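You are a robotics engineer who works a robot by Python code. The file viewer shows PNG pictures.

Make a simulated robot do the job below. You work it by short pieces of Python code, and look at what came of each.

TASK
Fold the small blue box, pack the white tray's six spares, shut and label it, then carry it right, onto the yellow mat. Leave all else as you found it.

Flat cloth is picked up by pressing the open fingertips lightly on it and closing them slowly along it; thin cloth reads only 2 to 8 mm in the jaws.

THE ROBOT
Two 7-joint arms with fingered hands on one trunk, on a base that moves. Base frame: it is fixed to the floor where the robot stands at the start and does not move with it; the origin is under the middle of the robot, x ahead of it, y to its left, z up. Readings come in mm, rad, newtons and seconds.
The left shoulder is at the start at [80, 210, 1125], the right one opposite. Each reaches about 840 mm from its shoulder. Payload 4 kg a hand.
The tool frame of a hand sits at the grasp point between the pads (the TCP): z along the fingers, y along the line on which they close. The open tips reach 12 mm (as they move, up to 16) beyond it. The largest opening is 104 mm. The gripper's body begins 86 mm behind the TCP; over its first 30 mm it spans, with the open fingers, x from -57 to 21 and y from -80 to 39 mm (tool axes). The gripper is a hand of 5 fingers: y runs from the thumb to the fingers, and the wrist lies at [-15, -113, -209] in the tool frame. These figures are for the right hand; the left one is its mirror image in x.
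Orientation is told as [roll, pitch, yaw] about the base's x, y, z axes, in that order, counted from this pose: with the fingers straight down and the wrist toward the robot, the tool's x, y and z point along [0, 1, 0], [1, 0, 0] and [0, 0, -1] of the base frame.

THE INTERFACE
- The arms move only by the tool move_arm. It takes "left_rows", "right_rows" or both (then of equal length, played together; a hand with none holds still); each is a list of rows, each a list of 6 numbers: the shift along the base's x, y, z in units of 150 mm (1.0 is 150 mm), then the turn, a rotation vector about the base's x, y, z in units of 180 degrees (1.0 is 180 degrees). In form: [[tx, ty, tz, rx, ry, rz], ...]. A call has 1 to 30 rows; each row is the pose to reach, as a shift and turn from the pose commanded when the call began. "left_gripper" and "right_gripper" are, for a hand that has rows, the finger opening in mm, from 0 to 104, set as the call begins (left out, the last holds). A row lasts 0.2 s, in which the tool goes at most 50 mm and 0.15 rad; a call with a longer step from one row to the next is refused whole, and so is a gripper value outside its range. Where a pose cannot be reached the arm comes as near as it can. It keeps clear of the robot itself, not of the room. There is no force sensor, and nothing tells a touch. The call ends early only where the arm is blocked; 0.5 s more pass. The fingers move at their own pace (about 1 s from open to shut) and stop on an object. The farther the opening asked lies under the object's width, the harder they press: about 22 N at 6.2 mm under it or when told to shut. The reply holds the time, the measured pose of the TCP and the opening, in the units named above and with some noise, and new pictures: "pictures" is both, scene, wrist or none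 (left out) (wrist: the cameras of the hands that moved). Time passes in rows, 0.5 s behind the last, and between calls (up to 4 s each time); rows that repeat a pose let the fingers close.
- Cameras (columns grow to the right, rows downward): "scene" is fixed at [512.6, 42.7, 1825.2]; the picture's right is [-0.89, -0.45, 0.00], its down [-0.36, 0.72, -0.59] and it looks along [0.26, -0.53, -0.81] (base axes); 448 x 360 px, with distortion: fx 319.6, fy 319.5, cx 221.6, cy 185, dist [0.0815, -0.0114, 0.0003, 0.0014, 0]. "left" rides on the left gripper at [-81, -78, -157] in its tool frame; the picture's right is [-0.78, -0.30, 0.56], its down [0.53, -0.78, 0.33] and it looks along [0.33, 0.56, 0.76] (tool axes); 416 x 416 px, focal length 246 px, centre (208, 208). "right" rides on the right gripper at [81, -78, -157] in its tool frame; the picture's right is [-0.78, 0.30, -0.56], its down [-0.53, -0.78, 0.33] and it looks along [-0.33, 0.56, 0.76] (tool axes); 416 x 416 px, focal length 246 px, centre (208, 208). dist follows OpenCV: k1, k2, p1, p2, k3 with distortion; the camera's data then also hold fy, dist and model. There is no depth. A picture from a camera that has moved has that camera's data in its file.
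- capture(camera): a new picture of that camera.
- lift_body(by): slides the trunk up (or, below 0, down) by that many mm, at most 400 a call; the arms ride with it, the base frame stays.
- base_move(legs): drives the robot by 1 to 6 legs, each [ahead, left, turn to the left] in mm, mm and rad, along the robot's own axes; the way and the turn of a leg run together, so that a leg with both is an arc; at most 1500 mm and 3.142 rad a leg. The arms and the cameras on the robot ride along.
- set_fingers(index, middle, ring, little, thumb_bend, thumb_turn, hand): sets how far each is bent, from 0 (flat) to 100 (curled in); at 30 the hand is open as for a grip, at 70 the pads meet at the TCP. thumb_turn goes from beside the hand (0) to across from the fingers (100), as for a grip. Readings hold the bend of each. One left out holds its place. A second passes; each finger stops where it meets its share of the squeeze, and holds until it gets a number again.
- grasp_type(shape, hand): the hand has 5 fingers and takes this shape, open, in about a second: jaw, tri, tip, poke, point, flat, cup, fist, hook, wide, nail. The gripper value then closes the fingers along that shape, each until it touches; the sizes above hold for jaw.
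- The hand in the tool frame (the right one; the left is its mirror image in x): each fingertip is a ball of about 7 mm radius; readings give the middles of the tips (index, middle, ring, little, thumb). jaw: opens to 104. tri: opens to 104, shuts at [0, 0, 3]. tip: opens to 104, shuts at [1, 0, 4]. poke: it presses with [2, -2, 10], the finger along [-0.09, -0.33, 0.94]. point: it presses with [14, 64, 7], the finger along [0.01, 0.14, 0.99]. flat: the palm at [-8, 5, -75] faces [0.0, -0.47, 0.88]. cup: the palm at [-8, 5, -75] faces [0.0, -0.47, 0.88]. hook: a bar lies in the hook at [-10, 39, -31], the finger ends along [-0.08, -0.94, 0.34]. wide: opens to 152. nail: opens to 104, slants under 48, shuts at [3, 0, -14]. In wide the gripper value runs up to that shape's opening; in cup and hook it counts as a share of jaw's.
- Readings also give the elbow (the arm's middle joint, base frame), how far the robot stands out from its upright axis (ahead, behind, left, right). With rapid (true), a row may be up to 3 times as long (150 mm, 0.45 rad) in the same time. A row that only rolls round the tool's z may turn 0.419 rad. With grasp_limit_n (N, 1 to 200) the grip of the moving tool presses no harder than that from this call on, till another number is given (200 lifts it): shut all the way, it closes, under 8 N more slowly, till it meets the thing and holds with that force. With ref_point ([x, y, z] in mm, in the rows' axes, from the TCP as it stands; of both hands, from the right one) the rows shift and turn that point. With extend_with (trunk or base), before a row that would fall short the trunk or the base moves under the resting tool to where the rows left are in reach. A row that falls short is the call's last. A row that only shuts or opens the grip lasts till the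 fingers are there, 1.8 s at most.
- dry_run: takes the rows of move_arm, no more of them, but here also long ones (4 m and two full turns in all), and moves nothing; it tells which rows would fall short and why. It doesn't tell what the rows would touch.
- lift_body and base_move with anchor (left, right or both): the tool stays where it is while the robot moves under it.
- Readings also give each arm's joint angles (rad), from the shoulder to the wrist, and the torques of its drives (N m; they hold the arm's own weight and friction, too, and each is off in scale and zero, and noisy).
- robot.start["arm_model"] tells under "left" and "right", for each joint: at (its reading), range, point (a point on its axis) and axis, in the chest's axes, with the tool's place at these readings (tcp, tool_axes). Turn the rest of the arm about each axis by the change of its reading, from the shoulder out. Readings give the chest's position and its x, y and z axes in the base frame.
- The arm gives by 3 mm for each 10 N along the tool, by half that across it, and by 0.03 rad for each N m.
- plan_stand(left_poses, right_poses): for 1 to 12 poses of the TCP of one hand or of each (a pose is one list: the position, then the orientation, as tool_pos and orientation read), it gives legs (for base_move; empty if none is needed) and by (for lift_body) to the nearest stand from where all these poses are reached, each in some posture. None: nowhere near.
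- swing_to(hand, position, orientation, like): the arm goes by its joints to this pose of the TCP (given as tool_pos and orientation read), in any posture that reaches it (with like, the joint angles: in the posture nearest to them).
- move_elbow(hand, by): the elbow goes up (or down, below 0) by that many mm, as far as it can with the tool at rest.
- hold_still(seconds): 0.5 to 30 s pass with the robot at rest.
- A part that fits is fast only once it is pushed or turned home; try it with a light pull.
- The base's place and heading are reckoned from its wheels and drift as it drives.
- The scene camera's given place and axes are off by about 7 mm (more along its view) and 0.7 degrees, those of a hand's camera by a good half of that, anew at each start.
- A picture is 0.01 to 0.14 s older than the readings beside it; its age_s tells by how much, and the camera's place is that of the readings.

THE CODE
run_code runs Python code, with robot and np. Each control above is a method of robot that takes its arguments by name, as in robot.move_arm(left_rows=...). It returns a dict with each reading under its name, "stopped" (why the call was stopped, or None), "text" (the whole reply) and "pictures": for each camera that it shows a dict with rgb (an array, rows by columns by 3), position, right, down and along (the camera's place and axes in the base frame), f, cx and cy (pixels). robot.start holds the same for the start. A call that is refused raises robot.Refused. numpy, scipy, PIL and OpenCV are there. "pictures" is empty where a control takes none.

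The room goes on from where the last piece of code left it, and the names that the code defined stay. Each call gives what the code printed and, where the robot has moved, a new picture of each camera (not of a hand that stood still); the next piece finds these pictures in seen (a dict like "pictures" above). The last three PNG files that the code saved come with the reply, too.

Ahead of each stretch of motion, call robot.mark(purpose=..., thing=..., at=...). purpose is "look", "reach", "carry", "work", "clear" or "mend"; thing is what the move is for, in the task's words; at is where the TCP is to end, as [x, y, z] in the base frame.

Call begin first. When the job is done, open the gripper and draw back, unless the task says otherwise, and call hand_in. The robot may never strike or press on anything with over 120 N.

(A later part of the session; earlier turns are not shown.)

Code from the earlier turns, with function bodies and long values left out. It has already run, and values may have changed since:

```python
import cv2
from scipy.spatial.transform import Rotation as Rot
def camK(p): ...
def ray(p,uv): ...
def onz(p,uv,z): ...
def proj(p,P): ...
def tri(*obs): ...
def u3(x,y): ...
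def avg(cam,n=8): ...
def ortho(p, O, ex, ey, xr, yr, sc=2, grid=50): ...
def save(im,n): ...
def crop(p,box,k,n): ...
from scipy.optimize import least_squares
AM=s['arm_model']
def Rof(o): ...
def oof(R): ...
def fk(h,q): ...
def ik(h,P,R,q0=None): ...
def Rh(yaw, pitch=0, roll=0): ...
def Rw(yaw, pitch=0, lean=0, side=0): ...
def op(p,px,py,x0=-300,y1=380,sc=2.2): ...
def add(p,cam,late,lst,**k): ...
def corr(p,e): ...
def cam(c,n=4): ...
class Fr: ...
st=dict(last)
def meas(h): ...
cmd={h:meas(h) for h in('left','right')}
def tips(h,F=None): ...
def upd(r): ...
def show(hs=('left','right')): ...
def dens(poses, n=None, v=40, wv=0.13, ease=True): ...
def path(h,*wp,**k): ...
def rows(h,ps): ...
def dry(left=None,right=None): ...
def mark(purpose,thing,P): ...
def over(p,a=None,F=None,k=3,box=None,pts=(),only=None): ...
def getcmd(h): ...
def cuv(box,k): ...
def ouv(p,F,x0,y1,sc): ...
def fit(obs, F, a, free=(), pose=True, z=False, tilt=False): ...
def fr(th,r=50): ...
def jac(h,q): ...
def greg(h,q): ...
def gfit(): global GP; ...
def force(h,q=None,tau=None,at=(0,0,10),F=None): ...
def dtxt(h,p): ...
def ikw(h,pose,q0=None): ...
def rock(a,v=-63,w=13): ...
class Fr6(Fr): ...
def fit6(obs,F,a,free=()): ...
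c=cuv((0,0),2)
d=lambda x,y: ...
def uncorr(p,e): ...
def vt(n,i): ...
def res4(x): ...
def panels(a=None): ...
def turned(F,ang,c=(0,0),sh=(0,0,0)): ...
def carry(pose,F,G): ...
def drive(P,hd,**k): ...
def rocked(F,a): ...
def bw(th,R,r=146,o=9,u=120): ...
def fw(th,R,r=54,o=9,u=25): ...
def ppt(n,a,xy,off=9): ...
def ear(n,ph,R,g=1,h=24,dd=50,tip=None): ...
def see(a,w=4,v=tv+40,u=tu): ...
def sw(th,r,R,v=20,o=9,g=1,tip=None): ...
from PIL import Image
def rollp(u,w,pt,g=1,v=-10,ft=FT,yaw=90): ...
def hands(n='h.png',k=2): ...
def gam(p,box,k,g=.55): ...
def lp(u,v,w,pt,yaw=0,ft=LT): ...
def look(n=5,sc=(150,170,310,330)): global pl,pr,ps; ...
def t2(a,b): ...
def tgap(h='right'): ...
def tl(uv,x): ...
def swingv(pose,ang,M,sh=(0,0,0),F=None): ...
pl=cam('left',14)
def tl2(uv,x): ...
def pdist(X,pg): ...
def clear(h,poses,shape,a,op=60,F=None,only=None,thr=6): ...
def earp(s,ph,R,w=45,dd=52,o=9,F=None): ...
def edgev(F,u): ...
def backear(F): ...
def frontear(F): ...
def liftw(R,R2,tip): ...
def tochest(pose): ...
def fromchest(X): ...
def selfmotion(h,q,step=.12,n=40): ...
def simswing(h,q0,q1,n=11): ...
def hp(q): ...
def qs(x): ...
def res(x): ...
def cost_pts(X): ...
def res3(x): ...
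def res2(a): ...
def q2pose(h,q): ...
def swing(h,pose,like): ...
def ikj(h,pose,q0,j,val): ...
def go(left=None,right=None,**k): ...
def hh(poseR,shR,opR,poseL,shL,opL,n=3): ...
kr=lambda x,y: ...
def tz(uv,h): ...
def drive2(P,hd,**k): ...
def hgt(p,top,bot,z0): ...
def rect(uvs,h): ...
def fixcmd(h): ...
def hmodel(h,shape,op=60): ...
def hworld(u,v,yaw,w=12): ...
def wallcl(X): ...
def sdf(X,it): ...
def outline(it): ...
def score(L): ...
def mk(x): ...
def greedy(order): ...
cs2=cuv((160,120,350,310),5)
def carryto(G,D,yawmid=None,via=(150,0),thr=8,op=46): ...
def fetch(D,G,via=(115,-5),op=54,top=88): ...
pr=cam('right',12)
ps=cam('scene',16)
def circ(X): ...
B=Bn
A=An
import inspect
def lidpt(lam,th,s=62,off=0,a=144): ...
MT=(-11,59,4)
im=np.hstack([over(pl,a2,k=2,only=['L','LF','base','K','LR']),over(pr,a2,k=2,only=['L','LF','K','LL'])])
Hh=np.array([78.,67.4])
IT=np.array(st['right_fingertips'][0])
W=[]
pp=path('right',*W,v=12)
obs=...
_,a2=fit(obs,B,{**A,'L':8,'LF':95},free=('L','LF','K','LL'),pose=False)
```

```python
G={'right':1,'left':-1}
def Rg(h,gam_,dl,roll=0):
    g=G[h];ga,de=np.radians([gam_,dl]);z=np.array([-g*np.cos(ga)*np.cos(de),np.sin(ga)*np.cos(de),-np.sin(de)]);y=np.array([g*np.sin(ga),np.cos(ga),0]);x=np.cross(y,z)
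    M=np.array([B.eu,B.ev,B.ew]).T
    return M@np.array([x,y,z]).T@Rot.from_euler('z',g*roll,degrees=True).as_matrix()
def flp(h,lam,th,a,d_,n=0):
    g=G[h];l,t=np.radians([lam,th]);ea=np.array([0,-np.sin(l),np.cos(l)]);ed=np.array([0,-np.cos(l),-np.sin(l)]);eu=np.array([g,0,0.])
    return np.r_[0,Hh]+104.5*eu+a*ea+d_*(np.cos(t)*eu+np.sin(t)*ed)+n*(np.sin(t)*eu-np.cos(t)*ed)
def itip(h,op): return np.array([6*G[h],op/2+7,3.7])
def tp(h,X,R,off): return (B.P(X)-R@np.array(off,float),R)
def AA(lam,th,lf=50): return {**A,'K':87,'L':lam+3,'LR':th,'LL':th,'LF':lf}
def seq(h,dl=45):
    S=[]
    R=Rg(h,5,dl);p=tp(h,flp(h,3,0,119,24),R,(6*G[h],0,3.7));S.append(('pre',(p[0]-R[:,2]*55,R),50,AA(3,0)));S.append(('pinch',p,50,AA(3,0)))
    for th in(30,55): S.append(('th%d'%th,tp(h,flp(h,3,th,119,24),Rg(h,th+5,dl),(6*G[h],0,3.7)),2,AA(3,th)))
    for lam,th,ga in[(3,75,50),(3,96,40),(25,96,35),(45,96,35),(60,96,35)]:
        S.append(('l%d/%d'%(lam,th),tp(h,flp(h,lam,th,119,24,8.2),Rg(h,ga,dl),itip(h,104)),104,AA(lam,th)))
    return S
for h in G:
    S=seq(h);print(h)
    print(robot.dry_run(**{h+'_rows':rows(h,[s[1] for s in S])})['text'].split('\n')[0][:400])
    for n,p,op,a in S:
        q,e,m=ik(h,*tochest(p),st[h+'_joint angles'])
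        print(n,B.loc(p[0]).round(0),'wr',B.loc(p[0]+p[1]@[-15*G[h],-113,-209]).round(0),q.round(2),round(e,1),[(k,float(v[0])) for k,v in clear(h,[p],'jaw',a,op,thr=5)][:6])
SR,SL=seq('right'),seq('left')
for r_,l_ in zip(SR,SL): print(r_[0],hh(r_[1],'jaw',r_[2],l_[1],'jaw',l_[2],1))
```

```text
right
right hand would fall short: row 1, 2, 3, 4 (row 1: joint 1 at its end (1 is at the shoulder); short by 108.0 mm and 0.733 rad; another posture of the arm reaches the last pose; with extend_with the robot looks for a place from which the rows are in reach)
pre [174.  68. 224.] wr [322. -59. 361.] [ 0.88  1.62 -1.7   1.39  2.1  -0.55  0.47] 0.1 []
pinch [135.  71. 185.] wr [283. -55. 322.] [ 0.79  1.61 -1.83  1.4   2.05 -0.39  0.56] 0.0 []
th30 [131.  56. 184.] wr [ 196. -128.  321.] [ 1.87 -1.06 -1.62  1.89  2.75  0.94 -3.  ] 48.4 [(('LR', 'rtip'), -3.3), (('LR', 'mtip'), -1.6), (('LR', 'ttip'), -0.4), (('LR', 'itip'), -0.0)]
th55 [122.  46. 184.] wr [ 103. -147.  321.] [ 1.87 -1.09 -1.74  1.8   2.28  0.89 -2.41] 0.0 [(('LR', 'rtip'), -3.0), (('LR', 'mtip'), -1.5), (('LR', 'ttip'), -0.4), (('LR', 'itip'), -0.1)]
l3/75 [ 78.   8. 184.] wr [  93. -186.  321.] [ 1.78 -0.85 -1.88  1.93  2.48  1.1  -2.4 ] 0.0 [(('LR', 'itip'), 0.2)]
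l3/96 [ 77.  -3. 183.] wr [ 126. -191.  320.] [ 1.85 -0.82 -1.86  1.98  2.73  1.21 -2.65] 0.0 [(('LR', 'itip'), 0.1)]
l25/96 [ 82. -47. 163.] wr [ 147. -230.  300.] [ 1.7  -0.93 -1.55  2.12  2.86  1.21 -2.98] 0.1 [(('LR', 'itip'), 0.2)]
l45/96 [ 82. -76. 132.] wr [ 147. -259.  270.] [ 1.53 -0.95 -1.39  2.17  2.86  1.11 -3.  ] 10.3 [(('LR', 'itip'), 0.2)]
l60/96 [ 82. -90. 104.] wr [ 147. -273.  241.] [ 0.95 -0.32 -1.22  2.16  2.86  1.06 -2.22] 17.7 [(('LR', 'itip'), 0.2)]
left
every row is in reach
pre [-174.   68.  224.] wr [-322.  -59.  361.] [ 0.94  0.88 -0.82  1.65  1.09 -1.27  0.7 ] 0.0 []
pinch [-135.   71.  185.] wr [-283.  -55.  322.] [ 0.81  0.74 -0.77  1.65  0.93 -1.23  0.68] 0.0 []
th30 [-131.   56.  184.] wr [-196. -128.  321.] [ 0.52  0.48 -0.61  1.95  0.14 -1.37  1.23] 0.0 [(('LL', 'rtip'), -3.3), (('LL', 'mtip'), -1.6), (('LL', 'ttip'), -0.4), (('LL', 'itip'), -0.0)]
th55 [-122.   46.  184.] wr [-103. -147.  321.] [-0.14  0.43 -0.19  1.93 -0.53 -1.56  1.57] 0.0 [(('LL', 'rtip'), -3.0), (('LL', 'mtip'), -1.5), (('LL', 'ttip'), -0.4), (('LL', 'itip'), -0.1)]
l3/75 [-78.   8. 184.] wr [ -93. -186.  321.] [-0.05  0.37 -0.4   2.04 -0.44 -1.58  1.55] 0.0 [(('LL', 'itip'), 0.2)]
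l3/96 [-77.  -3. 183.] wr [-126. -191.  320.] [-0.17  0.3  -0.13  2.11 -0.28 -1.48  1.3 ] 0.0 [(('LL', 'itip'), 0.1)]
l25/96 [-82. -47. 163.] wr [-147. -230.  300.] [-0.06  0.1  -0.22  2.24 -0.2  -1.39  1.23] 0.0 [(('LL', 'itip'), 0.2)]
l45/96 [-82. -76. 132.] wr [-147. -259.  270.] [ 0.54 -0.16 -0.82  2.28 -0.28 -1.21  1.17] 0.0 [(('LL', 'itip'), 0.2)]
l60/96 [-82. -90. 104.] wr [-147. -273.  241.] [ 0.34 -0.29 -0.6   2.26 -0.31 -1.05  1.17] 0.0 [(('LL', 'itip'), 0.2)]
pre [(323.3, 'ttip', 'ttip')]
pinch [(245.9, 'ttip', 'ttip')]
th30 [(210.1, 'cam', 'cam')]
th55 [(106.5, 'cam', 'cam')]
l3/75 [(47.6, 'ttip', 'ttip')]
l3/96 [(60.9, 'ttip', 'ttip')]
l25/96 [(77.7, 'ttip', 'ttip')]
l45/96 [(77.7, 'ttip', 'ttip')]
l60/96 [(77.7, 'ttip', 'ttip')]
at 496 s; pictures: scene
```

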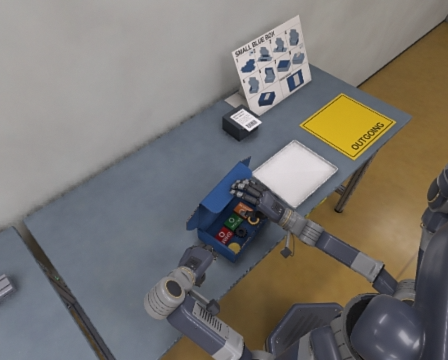

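```python
m=AM['right'];print(np.round(m['axis'],2),np.round(m['point'],0),m['at'])
q=st['right_joint angles'];print(q,'elbow',B.loc(st['right_elbow']).round(0),'chest',B.loc(st['chest position']).round(0))
for qq in[[0,0,0,1,0,0,0],[1.2,-.57,0,1,0,0,0],[0,.6,0,1,0,0,0],[-.9,.6,0,1,0,0,0],[.9,.6,0,1,0,0,0]]:
    P,R,pts=fk('right',qq);print(qq,'sh',B.loc(fromchest(pts[1])).round(0),'elb',B.loc(fromchest(pts[3])).round(0))
for L_ in selfmotion('right',q,.2,24):
    print('--')
    for x,e,mg in L_[::2]: print(x.round(2),e.round(0),round(mg,2))
```

```text
[[ 0.   -0.   -1.  ]
 [-0.85 -0.52 -0.  ]
 [ 0.45 -0.73 -0.52]
 [-0.66 -0.66  0.35]
 [ 0.46  0.02  0.89]
 [ 0.01 -1.    0.01]
 [ 0.61 -0.   -0.8 ]] [[  77. -208.   71.]
 [  77. -208.    1.]
 [ 117. -274.  -46.]
 [ 199. -423. -171.]
 [ 231. -406.  -80.]
 [ 325. -403.  101.]
 [ 368. -403.   45.]] [1.01962, 1.01962, -0.42918, 1.84307, 0.85486, -2.01428, 0.01676]
[1.213, -0.572, -1.279, 1.662, 2.053, -0.45, -2.569] elbow [  32. -531.  128.] chest [ -26. -526.  378.]
[0, 0, 0, 1, 0, 0, 0] sh [ 190. -474.  379.] elb [ 188. -493.   79.]
[1.2, -0.57, 0, 1, 0, 0, 0] sh [ 190. -474.  379.] elb [  17. -519.  137.]
[0, 0.6, 0, 1, 0, 0, 0] sh [ 190. -474.  379.] elb [ 208. -322.  120.]
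[-0.9, 0.6, 0, 1, 0, 0, 0] sh [ 190. -474.  379.] elb [  82. -365.  120.]
[0.9, 0.6, 0, 1, 0, 0, 0] sh [ 190. -474.  379.] elb [ 320. -393.  121.]
--
[ 1.26 -0.65 -1.24  1.66  1.92 -0.53 -2.5 ] [  11. -529.  144.] 0.5
[ 1.37 -0.83 -1.14  1.66  1.67 -0.72 -2.42] [ -35. -512.  183.] 0.32
[ 1.49 -1.03 -1.02  1.66  1.47 -0.94 -2.42] [ -73. -480.  232.] 0.12
[ 1.64 -1.21 -0.87  1.66  1.29 -1.16 -2.47] [ -93. -436.  284.] -0.06
[ 1.8  -1.37 -0.71  1.66  1.11 -1.37 -2.56] [ -94. -385.  333.] -0.22
[ 1.98 -1.5  -0.54  1.66  0.93 -1.55 -2.67] [ -76. -332.  373.] -0.34
[ 2.17 -1.59 -0.36  1.66  0.73 -1.7  -2.81] [ -42. -283.  402.] -0.43
[ 2.36 -1.64 -0.17  1.66  0.52 -1.82 -2.97] [   2. -242.  419.] -0.49
[ 2.55 -1.65  0.02  1.66  0.29 -1.89 -3.15] [  53. -210.  423.] -0.68
[ 2.73 -1.63  0.2   1.66  0.06 -1.93 -3.35] [ 106. -187.  417.] -0.86
[ 2.91 -1.58  0.38  1.66 -0.18 -1.91 -3.54] [ 161. -175.  400.] -1.04
[ 3.08 -1.49  0.54  1.66 -0.41 -1.86 -3.73] [ 215. -174.  374.] -1.21
--
[ 1.18 -0.51 -1.31  1.66  2.2  -0.39 -2.66] [  52. -533.  119.] 0.34
[ 1.12 -0.4  -1.36  1.66  2.5  -0.31 -2.87] [  82. -532.  104.] 0.13
[ 1.08 -0.32 -1.39  1.66  2.8  -0.28 -3.11] [ 106. -529.   96.] -0.11
[ 1.04 -0.26 -1.41  1.66  3.1  -0.26 -3.36] [ 126. -524.   90.] -0.36
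[ 0.99 -0.19 -1.43  1.66  3.4  -0.27 -3.61] [ 146. -518.   85.] -0.61
[ 0.92 -0.12 -1.43  1.66  3.7  -0.3  -3.85] [ 168. -510.   81.] -0.85
[ 0.76 -0.05 -1.33  1.66  3.94 -0.35 -4.03] [ 188. -501.   80.] -1.07
[ 0.48 -0.02 -1.08  1.66  4.01 -0.37 -4.08] [ 196. -497.   79.] -1.15
[ 0.19 -0.02 -0.8   1.66  4.03 -0.37 -4.1 ] [ 198. -495.   79.] -1.17
[-0.09 -0.01 -0.52  1.66  4.04 -0.38 -4.11] [ 200. -495.   79.] -1.18
[-0.38 -0.01 -0.24  1.66  4.05 -0.38 -4.11] [ 201. -494.   79.] -1.19
[-0.66 -0.01  0.05  1.66  4.06 -0.38 -4.12] [ 202. -494.   79.] -1.2
at 496 s; pictures: none, as the robot has not moved
```

```python
q=st['right_joint angles']
def ikn(h,pose,q0):
    P,R=tochest(pose);rg=np.array(AM[h]['range']);q0=np.clip(q0,rg[:,0]+1e-3,rg[:,1]-1e-3)
    f=lambda q:np.r_[fk(h,q)[0]-P,200*Rot.from_matrix(fk(h,q)[1]@R.T).as_rotvec(),.5*(q-q0)]
    r=least_squares(f,q0,bounds=(rg[:,0],rg[:,1]),max_nfev=60);return r.x,np.linalg.norm(r.fun[:6])
pre=SR[0][1];pre2=(pre[0]-pre[1][:,2]*35,pre[1])
qe,e=ikn('right',pre2,np.array([.9,.88,-.82,1.65,1.09,-1.27,.7]));print('end',qe.round(2),e,B.loc(pre2[0]).round(0))
for tipp,Rr in[((60,-15,290),(10,-62)),((150,-10,290),(5,-58)),((230,-10,270),(0,-55))]:
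    V=B.pose(tipp,Rr,MT);x=np.array(q)
    for p in path('right',V): x,e=ikn('right',p,x)
    print(tipp,x.round(2),round(e,1));simswing('right',x,qe,9)
```

```text
end [ 0.7   1.05 -0.76  1.36  1.27 -1.26  0.52] 0.0012752454088984903 [199.  66. 248.]
(60, -15, 290) [ 0.4  -0.14 -0.84  2.14  2.74  0.33 -2.89] 0.0
0.0 [ 55. -48. 240.] fing [ 49. -16. 290.] thumb [ 59. -71. 184.] elb [ 176. -529.   84.]
0.1 [ 60. -21. 289.] fing [ 61.   1. 345.] thumb [ 57. -33. 230.] elb [ 197. -491.   79.]
0.2 [ 52.  -8. 326.] fing [ 55.   7. 385.] thumb [ 45. -14. 267.] elb [ 221. -454.   81.]
0.4 [ 37.  -2. 342.] fing [ 38.  11. 401.] thumb [ 30.  -8. 283.] elb [ 247. -419.   89.]
0.5 [ 29.   3. 335.] fing [ 24.  22. 392.] thumb [ 26.  -9. 276.] elb [ 275. -388.  104.]
0.6 [ 37.  14. 311.] fing [ 24.  43. 361.] thumb [ 42. -11. 256.] elb [ 304. -361.  125.]
0.8 [ 68.  30. 281.] fing [ 50.  73. 319.] thumb [ 79. -11. 238.] elb [ 332. -338.  152.]
0.9 [124.  49. 258.] fing [109. 105. 276.] thumb [130.  -6. 233.] elb [ 359. -321.  183.]
1.0 [199.  66. 248.] fing [200. 126. 245.] thumb [190.   6. 245.] elb [ 384. -309.  219.]
(150, -10, 290) [ 1.47 -0.74 -1.22  2.23  0.71 -0.8  -1.27] 0.0
0.0 [142. -45. 242.] fing [139. -10. 290.] thumb [144. -73. 189.] elb [ -17. -489.  161.]
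0.1 [108. -46. 185.] fing [102.  -5. 229.] thumb [112. -79. 135.] elb [  38. -504.  121.]
0.2 [ 98. -50. 134.] fing [ 89.  -4. 171.] thumb [104. -91.  90.] elb [ 101. -508.   94.]
0.4 [109. -52.  96.] fing [ 98.  -1. 125.] thumb [116. -99.  59.] elb [ 166. -498.   80.]
0.5 [134. -45.  79.] fing [123.  11. 100.] thumb [140. -97.  50.] elb [ 230. -476.   81.]
0.6 [163. -26.  85.] fing [154.  32.  98.] thumb [167. -82.  64.] elb [ 288. -442.   97.]
0.8 [188.   2. 117.] fing [182.  62. 123.] thumb [188. -56. 103.] elb [ 334. -400.  126.]
0.9 [202.  35. 172.] fing [200.  95. 173.] thumb [197. -24. 164.] elb [ 367. -354.  167.]
1.0 [199.  66. 248.] fing [200. 126. 245.] thumb [190.   6. 245.] elb [ 384. -309.  219.]
(230, -10, 270) [-1.39 -0.52  1.2   2.21  2.86  0.48 -2.41] 0.0
0.0 [219. -47. 224.] fing [219.  -9. 270.] thumb [219. -77. 172.] elb [ 334. -536.  123.]
0.1 [191. -34. 219.] fing [208.  -0. 266.] thumb [172. -60. 168.] elb [ 273. -544.   99.]
0.2 [150. -17. 252.] fing [178.  13. 296.] thumb [118. -37. 206.] elb [ 217. -521.   83.]
0.4 [106.  -2. 313.] fing [137.  26. 355.] thumb [ 68. -22. 270.] elb [ 181. -475.   79.]
0.5 [ 65.   4. 374.] fing [ 92.  34. 419.] thumb [ 30. -20. 332.] elb [ 172. -416.   85.]
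0.6 [ 32.   7. 407.] fing [ 46.  41. 454.] thumb [  8. -24. 361.] elb [ 194. -357.  102.]
0.8 [ 25.  22. 390.] fing [ 22.  64. 433.] thumb [ 18. -19. 346.] elb [ 244. -313.  131.]
0.9 [ 72.  50. 329.] fing [ 60. 104. 353.] thumb [ 75.  -3. 300.] elb [ 311. -295.  170.]
1.0 [199.  66. 248.] fing [200. 126. 245.] thumb [190.   6. 245.] elb [ 384. -309.  219.]
at 496 s; pictures: none, as the robot has not moved
```

```python
import itertools,time
L0=B.pose((16,22,262),(10,-68),MT)
tail=[pre2]+[s[1] for s in SR[1:]]
def dr(h,ps_): return robot.dry_run(**{h+'_rows':rows(h,ps_)})['text'].split('\n')[0][:170]
t0=time.time()
for u_,v_,w_,pt in[(100,-20,280,-50),(100,-60,260,-40),(160,-20,270,-55),(160,-50,240,-45),(220,-20,250,-55),(220,-60,220,-45),(280,0,220,-50),(280,-40,180,-45),(200,-60,180,-40),(220,-40,150,-30),(140,10,280,-60),(300,60,250,-55)]:
    V=B.pose((u_,v_,w_),(5,pt),MT);print((u_,v_,w_,pt),dr('right',[L0,V]+tail))
print(time.time()-t0)
```

```text
(100, -20, 280, -50) right hand would fall short: row 3, 4, 5, 6 (row 3: joint 1 at its end (1 is at the shoulder); short by 119.0 mm and 0.803 rad; another posture of the arm reaches the las
(100, -60, 260, -40) right hand would fall short: row 3, 4, 5, 6, 10, 11 (row 3: joint 5 at its end (1 is at the shoulder); short by 198.0 mm and 0.977 rad; another posture of the arm reaches
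(160, -20, 270, -55) right hand would fall short: row 3, 4, 5, 6 (row 3: joint 1 at its end (1 is at the shoulder); short by 106.0 mm and 0.925 rad; another posture of the arm reaches the las
(160, -50, 240, -45) right hand would fall short: row 3, 4, 5, 6 (row 3: joint 1 at its end (1 is at the shoulder); short by 136.0 mm and 0.838 rad; another posture of the arm reaches the las
(220, -20, 250, -55) every row is in reach
(220, -60, 220, -45) right hand would fall short: row 3 (row 3: the arm can't take that pose from this posture; short by 147.0 mm and 0.855 rad; another posture of the arm reaches the last po
(280, 0, 220, -50) every row is in reach
(280, -40, 180, -45) every row is in reach
(200, -60, 180, -40) right hand would fall short: row 3 (row 3: joint 1 at its end (1 is at the shoulder); short by 157.0 mm and 0.785 rad; another posture of the arm reaches the last pose; w
(220, -40, 150, -30) right hand would fall short: row 3 (row 3: joint 1 at its end (1 is at the shoulder); short by 179.0 mm and 0.82 rad; another posture of the arm reaches the last pose; wi
(140, 10, 280, -60) right hand would fall short: row 3, 4, 5, 6 (row 3: joint 1 at its end (1 is at the shoulder); short by 87.0 mm and 0.96 rad; another posture of the arm reaches the last 
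(300, 60, 250, -55) right hand would fall short: row 2, 3, 4, 5, 6 (row 2: joint 1 at its end (1 is at the shoulder); short by 93.0 mm and 0.07 rad; another posture of the arm reaches the la
5.355921745300293
at 497 s; pictures: scene
```

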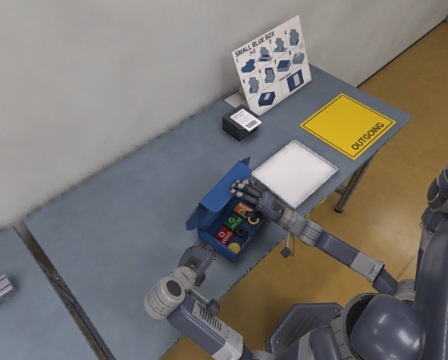

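```python
V=B.pose((270,-12,218),(5,-50),MT);L1=B.pose((90,-5,268),(8,-63),MT)
pp=path('right',L0,L1,V,v=[22,38,42]);print(len(pp),dr('right',pp+tail))
print(clear('right',pp[2:],'jaw',AA(2,0,55),104,thr=8))
t=dr('right',pp+tail)
if 'every' in t:
    mark('reach',"box lid's right side flap",V[0]);go(right=pp);show(['right']);print(B.loc(st['right_elbow']).round(0))
    print(dr('right',tail))
    look(4,(160,120,350,310))
```

```text
9 every row is in reach
[]
t 500.2 stopped None
right tcp [261.8 -53.7 177.4] err [-0.8  0.1  2. ] rot [0.3 0.4 0.5] gap 97.7 bend [33.0, 30.0, 30.0, 31.0, 34.0, 97.0]
  tips [[252.9, -16.1, 216.3], [269.8, -11.1, 220.0], [285.1, -12.5, 223.1], [302.5, -27.5, 232.4], [265.0, -90.4, 131.2]]
  q [-1.361, -0.874, 1.169, 2.103, 2.855, 0.262, -2.066] tau [0.48, -6.51, 4.14, 2.62, -0.36, -0.67, 0.07]
[ 409. -565.  189.]
right hand would fall short: row 1, 2, 3, 4, 5, 6, 7, 8, 9 (row 1: joint 2, 5 at its end (1 is at the shoulder); short by 133.0 mm and 0.96 rad; another posture of the ar
at 502 s; pictures: scene, right, h.png, s.png
```

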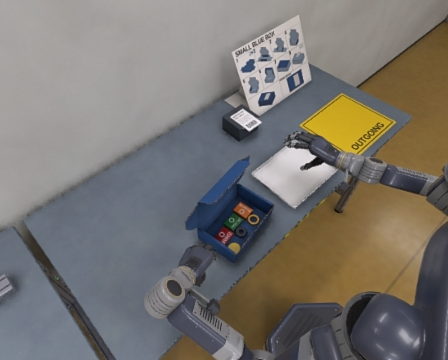

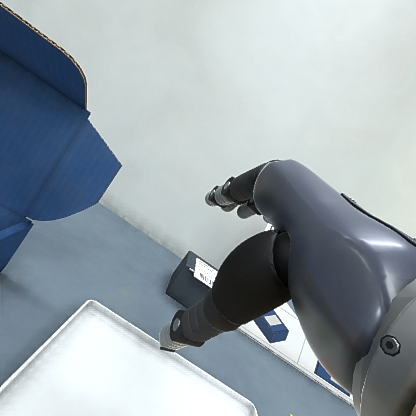

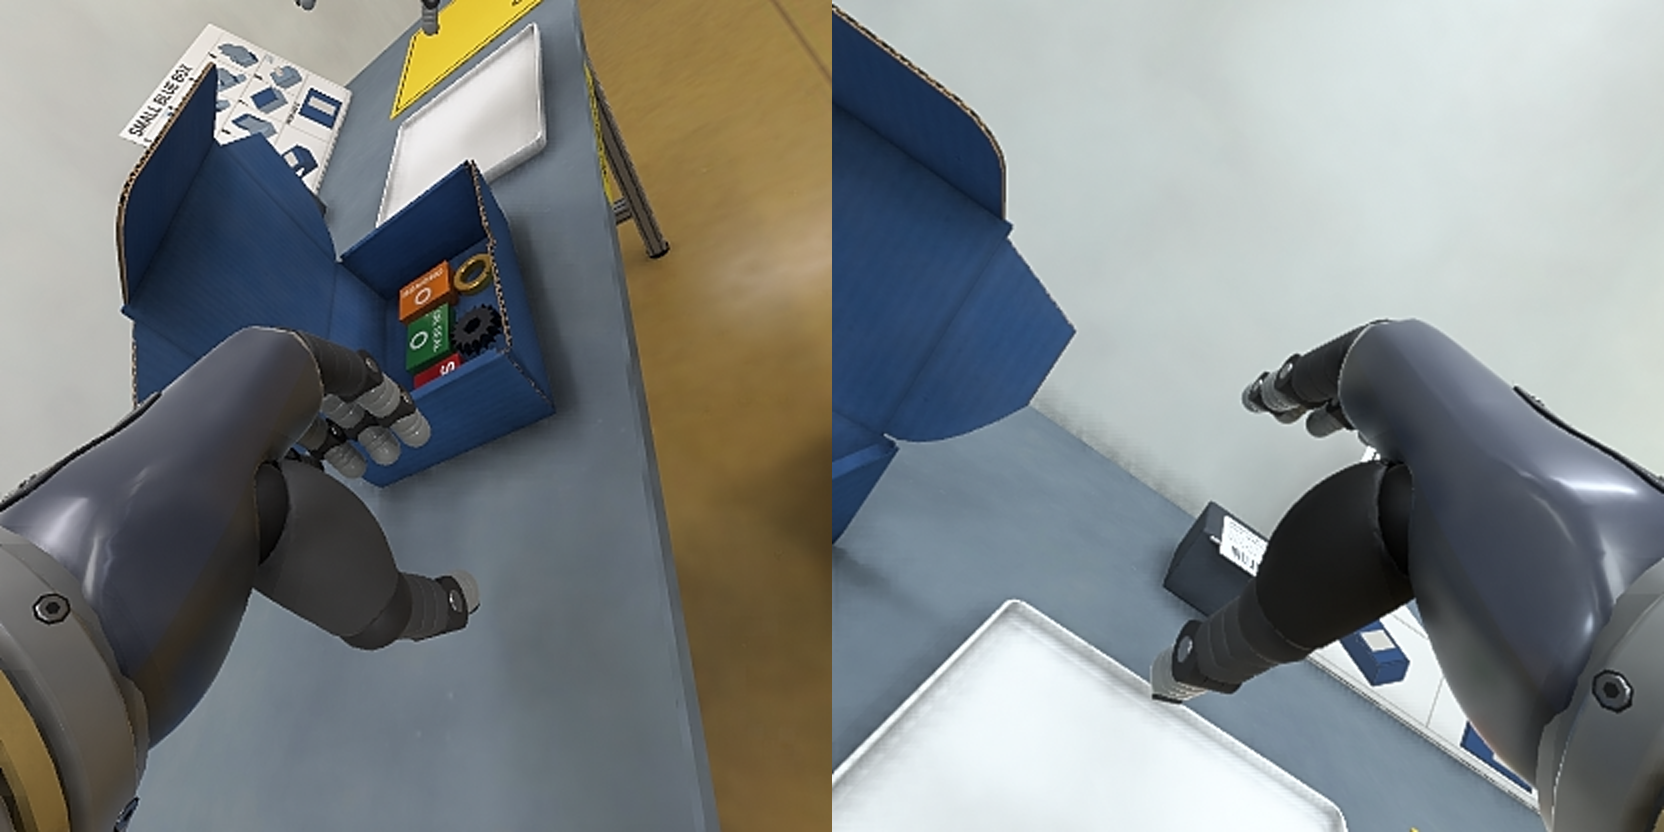

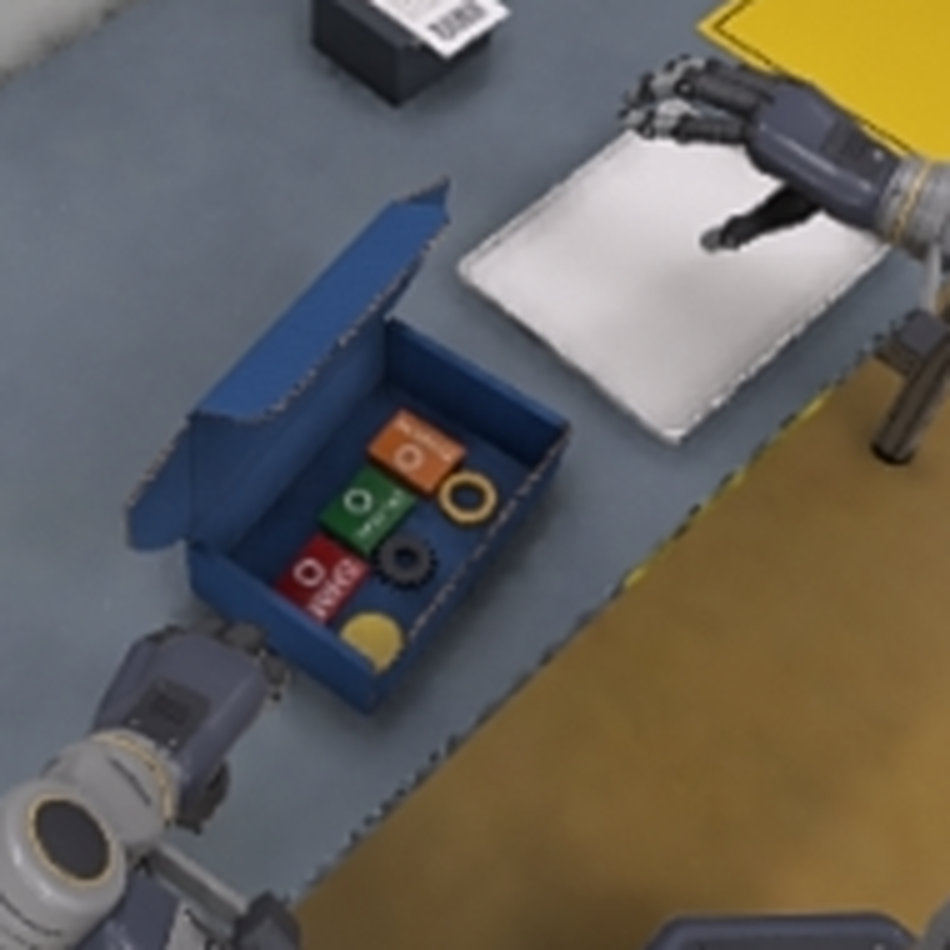

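```python
q=np.array(st['right_joint angles'])
for L_ in selfmotion('right',q,.2,20):
    print('--')
    for x,e,mg in L_[::2]: print(x.round(2),e.round(0),round(mg,2))
rg=np.array(AM['right']['range']);ts=np.linspace(0,1,13)
def swing_cost(q0,q1):
    X=np.array([B.loc(fromchest(fk('right',(1-t)*q0+t*q1)[0])) for t in ts]);return X
from scipy.optimize import minimize
best=[]
for seed in[[.7,1.05,-.76,1.36,1.27,-1.26,.52],[0,.5,0,1.8,.5,-1,0],[-.5,.4,.8,1.9,1.5,-.5,-1],[-1,.3,1,1.8,2,-.5,-1.5]]:
    def f(q1):
        X=swing_cost(q,q1);P,R,_=fk('right',q1);Pt,Rt=tochest(pre2)
        return np.r_[np.diff(X,axis=0).ravel()*2,(P-Pt)*.3,40*Rot.from_matrix(R@Rt.T).as_rotvec(),300*min(0,q1[1]-.45),300*max(0,q1[5]+.4),np.minimum(0,X[:,0]-220)*2,np.minimum(0,X[:,2]-170)*2]
    r=least_squares(f,seed,bounds=(rg[:,0]+.2,rg[:,1]-.2),max_nfev=40);best.append((r.cost,r.x));print(round(r.cost),r.x.round(2))
q1=min(best,key=lambda b:b[0])[1];simswing('right',q,q1,9)
```

```text
--
[-1.34 -0.84  1.18  2.1   2.98  0.25 -2.22] [ 399. -566.  184.] -0.12
[-1.3  -0.77  1.19  2.1   3.23  0.25 -2.52] [ 382. -569.  169.] -0.37
[-1.26 -0.69  1.21  2.1   3.47  0.27 -2.82] [ 363. -570.  153.] -0.61
[-1.2  -0.61  1.22  2.1   3.71  0.31 -3.12] [ 339. -570.  137.] -0.85
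[-1.12 -0.48  1.22  2.1   3.91  0.39 -3.42] [ 304. -565.  117.] -1.05
[-0.96 -0.33  1.17  2.1   4.05  0.52 -3.68] [ 257. -554.   98.] -1.19
[-0.71 -0.2   1.01  2.1   4.1   0.63 -3.83] [ 216. -539.   87.] -1.24
[-0.42 -0.14  0.76  2.1   4.11  0.69 -3.9 ] [ 195. -529.   84.] -1.25
[-0.12 -0.11  0.5   2.1   4.12  0.73 -3.94] [ 182. -522.   83.] -1.25
[ 0.17 -0.1   0.23  2.1   4.12  0.76 -3.97] [ 173. -517.   83.] -1.25
--
[-1.38 -0.91  1.16  2.1   2.73  0.28 -1.91] [ 417. -561.  202.] 0.13
[-1.44 -1.01  1.13  2.1   2.5   0.33 -1.61] [ 437. -553.  227.] 0.14
[-1.51 -1.14  1.08  2.1   2.31  0.43 -1.32] [ 460. -537.  262.] 0.01
[-1.62 -1.31  1.    2.1   2.2   0.58 -1.05] [ 482. -508.  313.] -0.16
[-1.76 -1.51  0.89  2.1   2.17  0.78 -0.84] [ 491. -465.  373.] -0.35
[-1.93 -1.69  0.74  2.1   2.19  0.99 -0.65] [ 482. -413.  429.] -0.53
[-2.12 -1.83  0.57  2.1   2.25  1.18 -0.49] [ 454. -360.  474.] -0.68
[-2.34 -1.94  0.37  2.1   2.34  1.35 -0.33] [ 412. -311.  505.] -0.79
[-2.57 -1.99  0.15  2.1   2.44  1.5  -0.17] [ 362. -269.  521.] -0.84
[-2.8  -2.   -0.06  2.1   2.56  1.63 -0.  ] [ 306. -234.  523.] -0.93
2131 [-0.22  0.43  1.06  1.49  1.4  -1.53 -0.47]
2131 [-0.22  0.43  1.06  1.49  1.4  -1.53 -0.47]
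2131 [-0.22  0.43  1.06  1.49  1.4  -1.53 -0.47]
2131 [-0.22  0.43  1.06  1.49  1.4  -1.53 -0.47]
0.0 [261. -55. 178.] fing [257. -13. 221.] thumb [264. -90. 130.] elb [ 408. -564.  193.]
0.1 [268. -52. 189.] fing [272. -15. 237.] thumb [263. -80. 137.] elb [ 363. -579.  157.]
0.2 [269. -52. 196.] fing [279. -19. 245.] thumb [257. -76. 142.] elb [ 315. -580.  128.]
0.4 [265. -52. 197.] fing [278. -21. 247.] thumb [247. -73. 144.] elb [ 267. -567.  105.]
0.5 [256. -49. 196.] fing [272. -18. 245.] thumb [235. -71. 144.] elb [ 224. -541.   89.]
0.6 [247. -43. 193.] fing [264. -10. 241.] thumb [223. -69. 144.] elb [ 190. -504.   80.]
0.8 [240. -36. 192.] fing [257.   1. 236.] thumb [216. -66. 146.] elb [ 167. -458.   80.]
0.9 [240. -29. 194.] fing [255.  14. 234.] thumb [216. -66. 153.] elb [ 157. -408.   87.]
1.0 [247. -25. 201.] fing [259.  24. 234.] thumb [227. -70. 167.] elb [ 162. -358.  102.]
at 502 s; pictures: none, as the robot has not moved
```

```python
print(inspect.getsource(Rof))
R00=Rof([0,0,0])
def rpy(R): return Rot.from_matrix(R@R00.T).as_euler('xyz')
print(rpy(Rof(st['right_orientation'])),st['right_orientation'])
P,R,_=fk('right',q1);C=np.array(st['chest axes']);Pw=fromchest(P);Rw_=C.T@R
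x=q1.copy()
for p in dens([(Pw,Rw_)]+tail): x,e=ikn('right',p,x)
print('end of sequence',x.round(2),e)
mark('mend',"right arm's posture for the lid's side flap",Pw)
r=upd(robot.swing_to(hand='right',position=[float(a) for a in Pw],orientation=[float(a) for a in rpy(Rw_)],like=[float(a) for a in q1]))
cmd['right']=getcmd('right');show(['right']);print(B.loc(st['right_elbow']).round(0),dr('right',tail))
print((B.loc(Pw)-B.loc(cmd['right'][0])).round(1),np.degrees(Rot.from_matrix(Rw_@cmd['right'][1].T).as_rotvec()).round(1))
look(4,(160,120,350,310))
```

```text
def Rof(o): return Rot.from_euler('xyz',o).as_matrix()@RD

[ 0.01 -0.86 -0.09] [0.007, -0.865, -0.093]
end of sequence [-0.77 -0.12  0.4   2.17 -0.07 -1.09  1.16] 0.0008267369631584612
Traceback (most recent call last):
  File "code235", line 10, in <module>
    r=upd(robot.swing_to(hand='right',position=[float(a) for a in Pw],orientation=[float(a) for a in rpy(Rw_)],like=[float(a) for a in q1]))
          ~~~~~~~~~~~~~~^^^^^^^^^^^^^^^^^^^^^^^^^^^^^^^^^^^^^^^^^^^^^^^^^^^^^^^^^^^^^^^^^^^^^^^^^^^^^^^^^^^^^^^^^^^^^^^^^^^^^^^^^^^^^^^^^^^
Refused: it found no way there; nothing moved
at 502 s; pictures: scene
```

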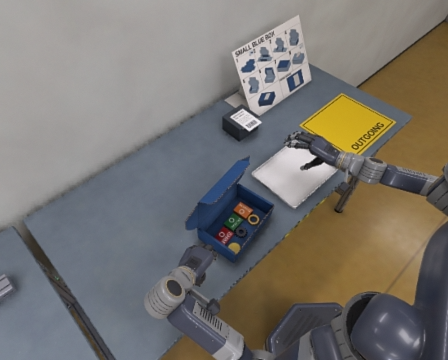

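```python
q=np.array(st['right_joint angles']);cands=[]
for j1t,j2t in[(.1,.5),(.4,.6),(.7,.7),(0,.25),(.3,.3),(-.5,.3)]:
    def f(q1):
        X=swing_cost(q,q1);P,R,_=fk('right',q1);Pt,Rt=tochest(pre2)
        return np.r_[np.diff(X,axis=0).ravel()*2,(P-Pt)*.15,40*Rot.from_matrix(R@Rt.T).as_rotvec(),300*(q1[1]-j2t),300*(q1[0]-j1t),300*max(0,q1[5]+.4),np.minimum(0,X[:,0]-255)*3,np.minimum(0,X[:,2]-178)*3]
    r=least_squares(f,[j1t,j2t,.5,1.5,1.4,-1.5,-.4],bounds=(rg[:,0]+.25,rg[:,1]-.25),max_nfev=40);X=swing_cost(q,r.x)
    cands.append(r.x);P,R,pts=fk('right',r.x);print(round(r.cost),r.x.round(2),'min',X.min(0).round(0),'max',X.max(0).round(0),'end',X[-1].round(0),'rpy',np.degrees(rpy(C.T@R)).round(0),'elb',B.loc(fromchest(pts[3])).round(0))
print({k:v for k,v in st.items() if 'stands' in k or 'out' in k})
```

```text
2305 [ 0.05  0.46  0.91  1.42  1.41 -1.73 -0.49] min [255. -60. 178.] max [284. -49. 195.] end [284. -57. 195.] rpy [ 74. -36. -23.] elb [ 196. -348.  105.]
5083 [ 0.29  0.49  0.73  1.4   1.44 -1.76 -0.45] min [261. -67. 177.] max [321. -51. 211.] end [321. -67. 211.] rpy [ 71. -36. -22.] elb [ 229. -347.  108.]
10344 [ 0.53  0.51  0.51  1.46  1.52 -1.76 -0.31] min [261. -92. 175.] max [352. -55. 246.] end [352. -92. 246.] rpy [ 70. -35. -23.] elb [ 263. -360.  109.]
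1487 [-0.02  0.24  0.83  1.54  1.57 -1.45 -0.48] min [255. -67. 178.] max [275. -55. 183.] end [271. -60. 183.] rpy [ 78. -34. -33.] elb [ 182. -412.   85.]
2656 [ 0.24  0.27  0.65  1.54  1.57 -1.58 -0.43] min [255. -83. 177.] max [291. -55. 191.] end [291. -83. 190.] rpy [ 75. -34. -28.] elb [ 202. -406.   86.]
1822 [-0.47  0.27  1.19  1.57  1.59 -1.22 -0.47] min [255. -55. 178.] max [274. -22. 205.] end [255. -22. 200.] rpy [ 87. -31. -45.] elb [ 149. -410.   88.]
{'stands out': [557.0, 270.0, 450.0, 512.0], 'right hand out of reach, approached as far as the arm can': 'row 13 (row 13: joint 4 at its end (1 is at the shoulder); short by 16.0 mm and 0.07 rad)', "left joints allow a turn about the tool's z of": [2.269, -2.269], "right joints allow a turn about the tool's z of": [6.109, -0.349], 'left hand out of reach, approached as far as the arm can': 'row 4 (row 4: joint 1, 2 at its end (1 is at the shoulder); short by 35.0 mm and 0.122 rad)'}
at 502 s; pictures: none, as the robot has not moved
```

```python
for i in(0,4,1,3):
    q1=cands[i];P,R,_=fk('right',q1);Pw=fromchest(P);Rw_=C.T@R
    mark('mend',"right arm's posture for the lid's side flap",Pw)
    try:
        r=upd(robot.swing_to(hand='right',position=[float(a) for a in Pw],orientation=[float(a) for a in rpy(Rw_)],like=[float(a) for a in q1]))
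    except robot.Refused as e:
        print(i,e);continue
    cmd['right']=getcmd('right');show(['right']);print(B.loc(st['right_elbow']).round(0),dr('right',tail))
    look(4,(160,120,350,310));break
```

```text
0 it found no way there; nothing moved
t 505.1 stopped None
right tcp [290.2 -83.4 191.1] err [-0.4 -0.7  0.8] rot [-0.2  0.3 -0.1] gap 97.7 bend [32.0, 30.0, 30.0, 31.0, 34.0, 97.0]
  tips [[297.7, -40.2, 225.6], [306.3, -29.3, 213.7], [316.4, -24.2, 202.8], [338.4, -28.3, 192.2], [273.8, -129.6, 158.0]]
  q [-1.41, -0.881, 1.412, 1.557, 2.791, -0.824, -0.956] tau [0.0, -9.36, 5.32, 2.23, 1.26, -0.44, 0.05]
[ 412. -554.  188.] right hand would fall short: row 1, 2, 3, 4, 5, 6, 7, 8 (row 1: joint 1, 2 at its end (1 is at the shoulder); short by 75.0 mm and 0.314 rad; another posture of the arm r
at 508 s; pictures: scene, right, h.png, s.png
```

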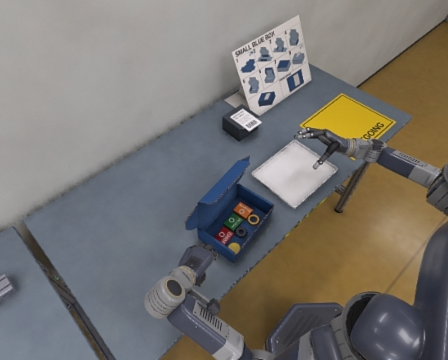

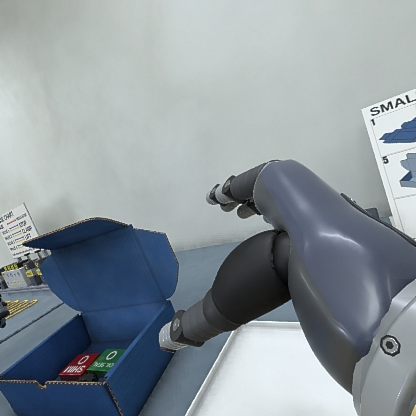

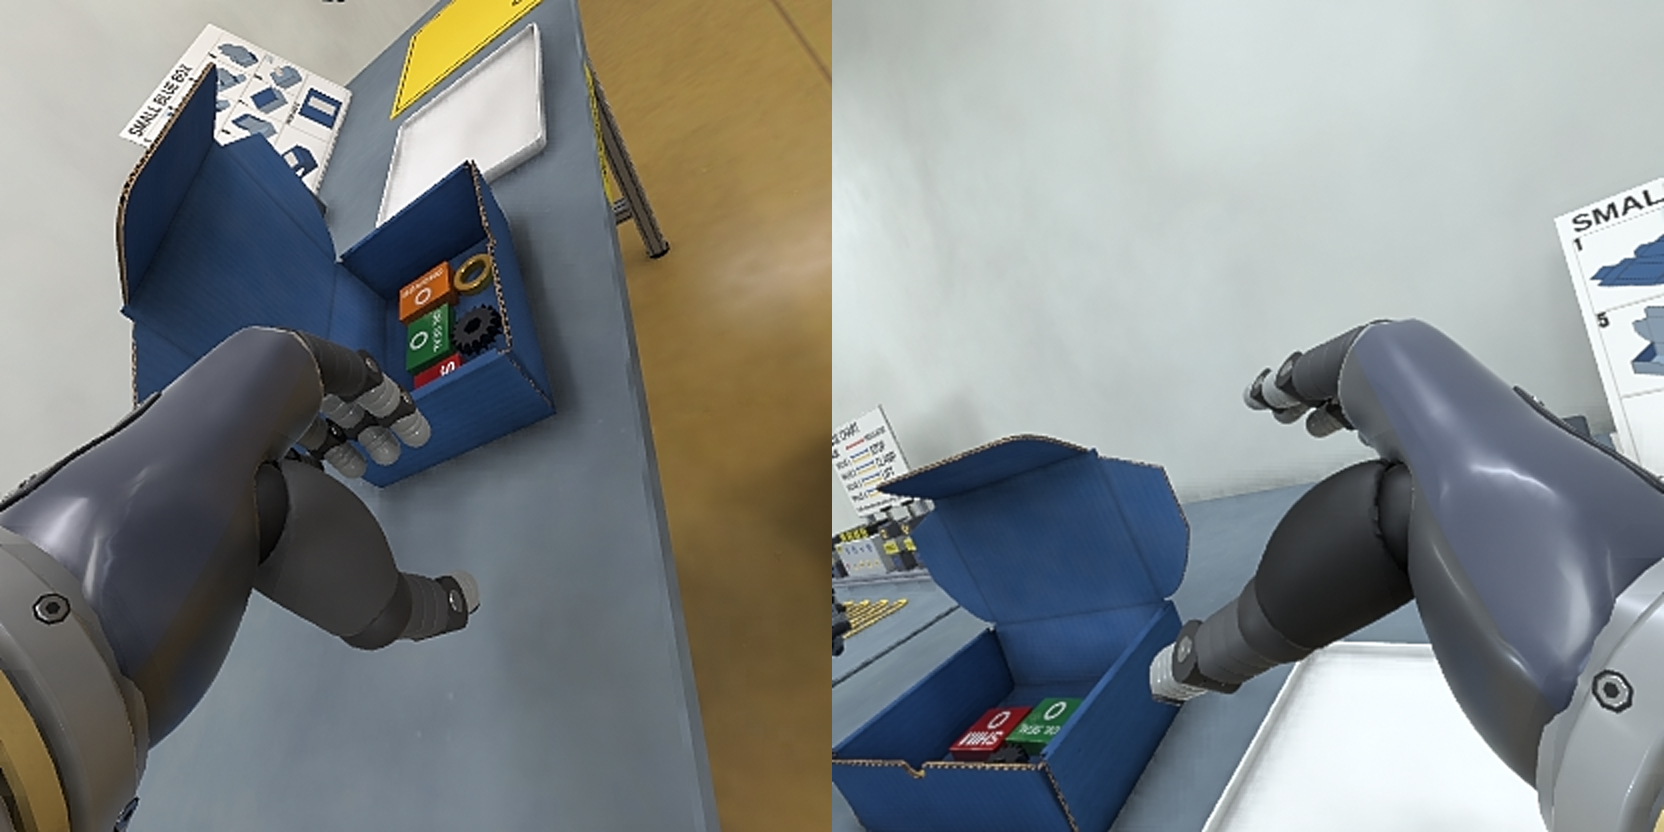

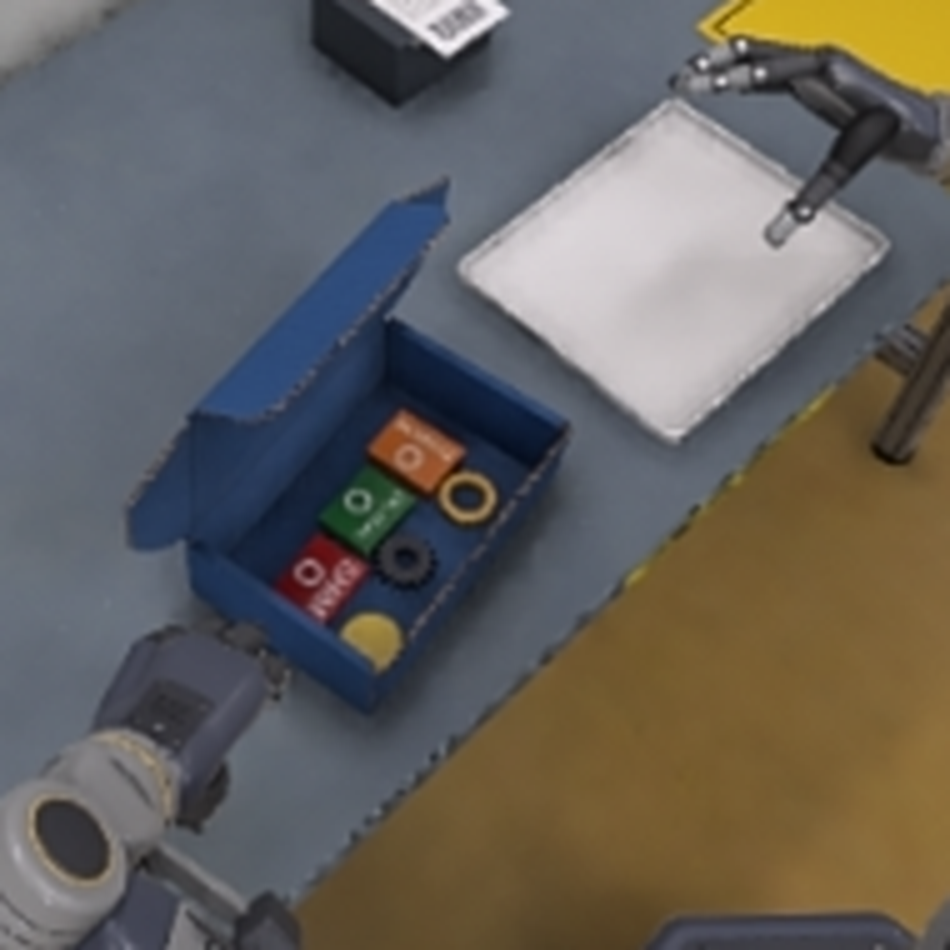

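```python
q=np.array(st['right_joint angles']);P0,R0c=cmd['right']
print('wrist',B.loc(fromchest(fk('right',q)[2][5])).round(0))
for du,dv,dw in[(0,0,0),(-30,-40,0),(-50,-50,20),(-60,-60,0),(-70,-70,0),(-80,-50,30),(-90,-80,0)]:
    V=(P0+B.eu*du+B.ev*dv+B.ew*dw,R0c);x=q.copy()
    for p in path('right',V): x,e=ikn('right',p,x)
    S_=sum(selfmotion('right',x,.1,45),[]);lo=min(S_,key=lambda s:s[1][2]);z0=min(S_,key=lambda s:abs(s[0][1]))
    print((du,dv,dw),x.round(2),'\n   lowest',lo[0].round(2),lo[1].round(0),round(lo[2],2),'| min j2',z0[0].round(2))
```

```text
wrist [ 451. -257.  164.]
(0, 0, 0) [-1.42 -0.87  1.42  1.54  2.79 -0.84 -0.96] 
   lowest [-2.35 -0.23  3.11  1.54  1.72 -1.44 -0.44] [ 229. -442.   82.] -0.55 | min j2 [-2.35 -0.23  3.11  1.54  1.72 -1.44 -0.44]
(-30, -40, 0) [-1.22 -0.86  1.26  1.71  2.76 -0.81 -0.98] 
   lowest [-2.35 -0.07  3.16  1.71  1.72 -1.48 -0.42] [ 192. -471.   78.] -0.59 | min j2 [-2.35 -0.07  3.16  1.71  1.72 -1.48 -0.42]
(-50, -50, 20) [-1.17 -0.89  1.22  1.83  2.76 -0.73 -0.96] 
   lowest [-2.36 -0.02  3.15  1.83  1.71 -1.46 -0.36] [ 180. -481.   78.] -0.58 | min j2 [-2.36 -0.02  3.15  1.83  1.71 -1.46 -0.36]
(-60, -60, 0) [-1.1  -0.86  1.14  1.83  2.74 -0.76 -1.01] 
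   lowest [ 0.82 -0.05 -0.02  1.83  1.72 -1.47 -0.43] [ 163. -493.   80.] 0.53 | min j2 [ 0.82 -0.05 -0.02  1.83  1.72 -1.47 -0.43]
(-70, -70, 0) [-1.05 -0.86  1.08  1.87  2.73 -0.75 -1.03] 
   lowest [ 0.84 -0.1  -0.03  1.87  1.72 -1.48 -0.44] [ 151. -501.   82.] 0.52 | min j2 [ 0.84 -0.1  -0.03  1.87  1.72 -1.48 -0.44]
(-80, -50, 30) [-1.16 -0.88  1.17  1.93  2.73 -0.63 -0.96] 
   lowest [ 0.74 -0.05 -0.02  1.93  1.68 -1.38 -0.33] [ 166. -495.   80.] 0.63 | min j2 [ 0.74 -0.05 -0.02  1.93  1.68 -1.38 -0.33]
(-90, -80, 0) [-0.99 -0.86  1.    1.93  2.72 -0.71 -1.06] 
   lowest [ 0.78 -0.18 -0.    1.93  1.72 -1.46 -0.46] [ 134. -517.   87.] 0.54 | min j2 [ 0.78 -0.18 -0.    1.93  1.72 -1.46 -0.46]
at 508 s; pictures: none, as the robot has not moved
```

```python
V=(P0-B.eu*62-B.ev*56+B.ew*8,R0c);pp=path('right',V);print(dr('right',pp))
mark('mend',"right arm's posture for the lid's side flap",V[0]);go(right=pp,rg=50);print(st['right_joint angles'],B.loc(st['right_elbow']).round(0))
r=upd(robot.move_elbow(hand='right',by=-150));print(r['text'][:300]);show(['right']);print(B.loc(st['right_elbow']).round(0))
cmd['right']=getcmd('right');print(dr('right',tail))
```

```text
every row is in reach
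[-1.019, -0.705, 1.213, 1.866, 2.436, -0.81, -0.77] [ 338. -610.  153.]
time_s: 512.1
left_tool_pos: [705.9, -247.5, 933.6]
left_orientation: [0.006, -0.203, -1.572]
left_finger_gap: 55.5
left_shape: jaw
left_bend: [49.0, 48.0, 48.0, 49.0, 50.0, 100.0]
left_fingertips: [[-5.9, 34.9, 4.6], [11.2, 36.0, 3.7], [27.8, 36.0, -0.3], [41.4, 37.5, -11.6], [0.6, -35.1, 2.6]]
lef
t 512.1 stopped None
right tcp [ 227.2 -138.8  199.6] err [-1.4 -0.   1.3] rot [ 0.   0.3 -0.3] gap 49.7 bend [51.0, 51.0, 51.0, 51.0, 51.0, 100.0]
  tips [[229.2, -114.3, 220.9], [236.4, -105.9, 207.4], [246.6, -101.6, 196.0], [262.8, -97.8, 187.9], [216.5, -163.8, 181.1]]
  q [-0.654, -0.236, 1.253, 1.866, 1.892, -1.22, -0.449] tau [-0.26, -0.79, 0.87, 3.39, 1.67, 0.07, 0.09]
[ 215. -548.   89.]
every row is in reach
at 512 s; pictures: scene, right
```

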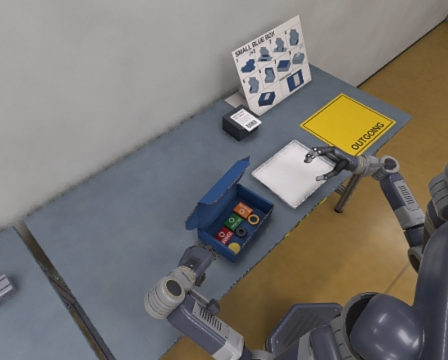

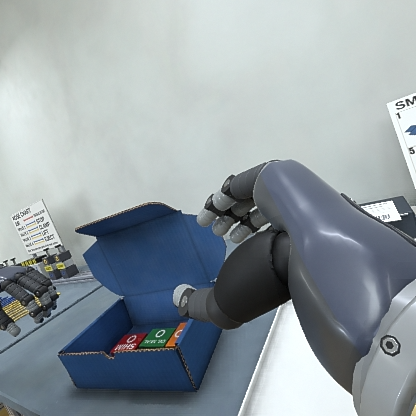

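```python
pr0=pr;look(5,(160,120,350,310))
a3={**A,'K':86,'L':7,'LF':55,'LR':0,'LL':0}
i1=over(pr,a3,k=6,box=(50,190,240,400));i0=cv2.resize(pr['rgb'],None,fx=6,fy=6,interpolation=cv2.INTER_CUBIC)[190*6:400*6,50*6:240*6]
Image.fromarray(gam(i0) if False else i0).save('a.png');Image.fromarray(i1).save('b.png')
Image.fromarray(over(ps,a3,k=5,box=(160,120,350,310))).save('s.png')
```

```text
at 512 s; pictures: a.png, b.png, s.png
```

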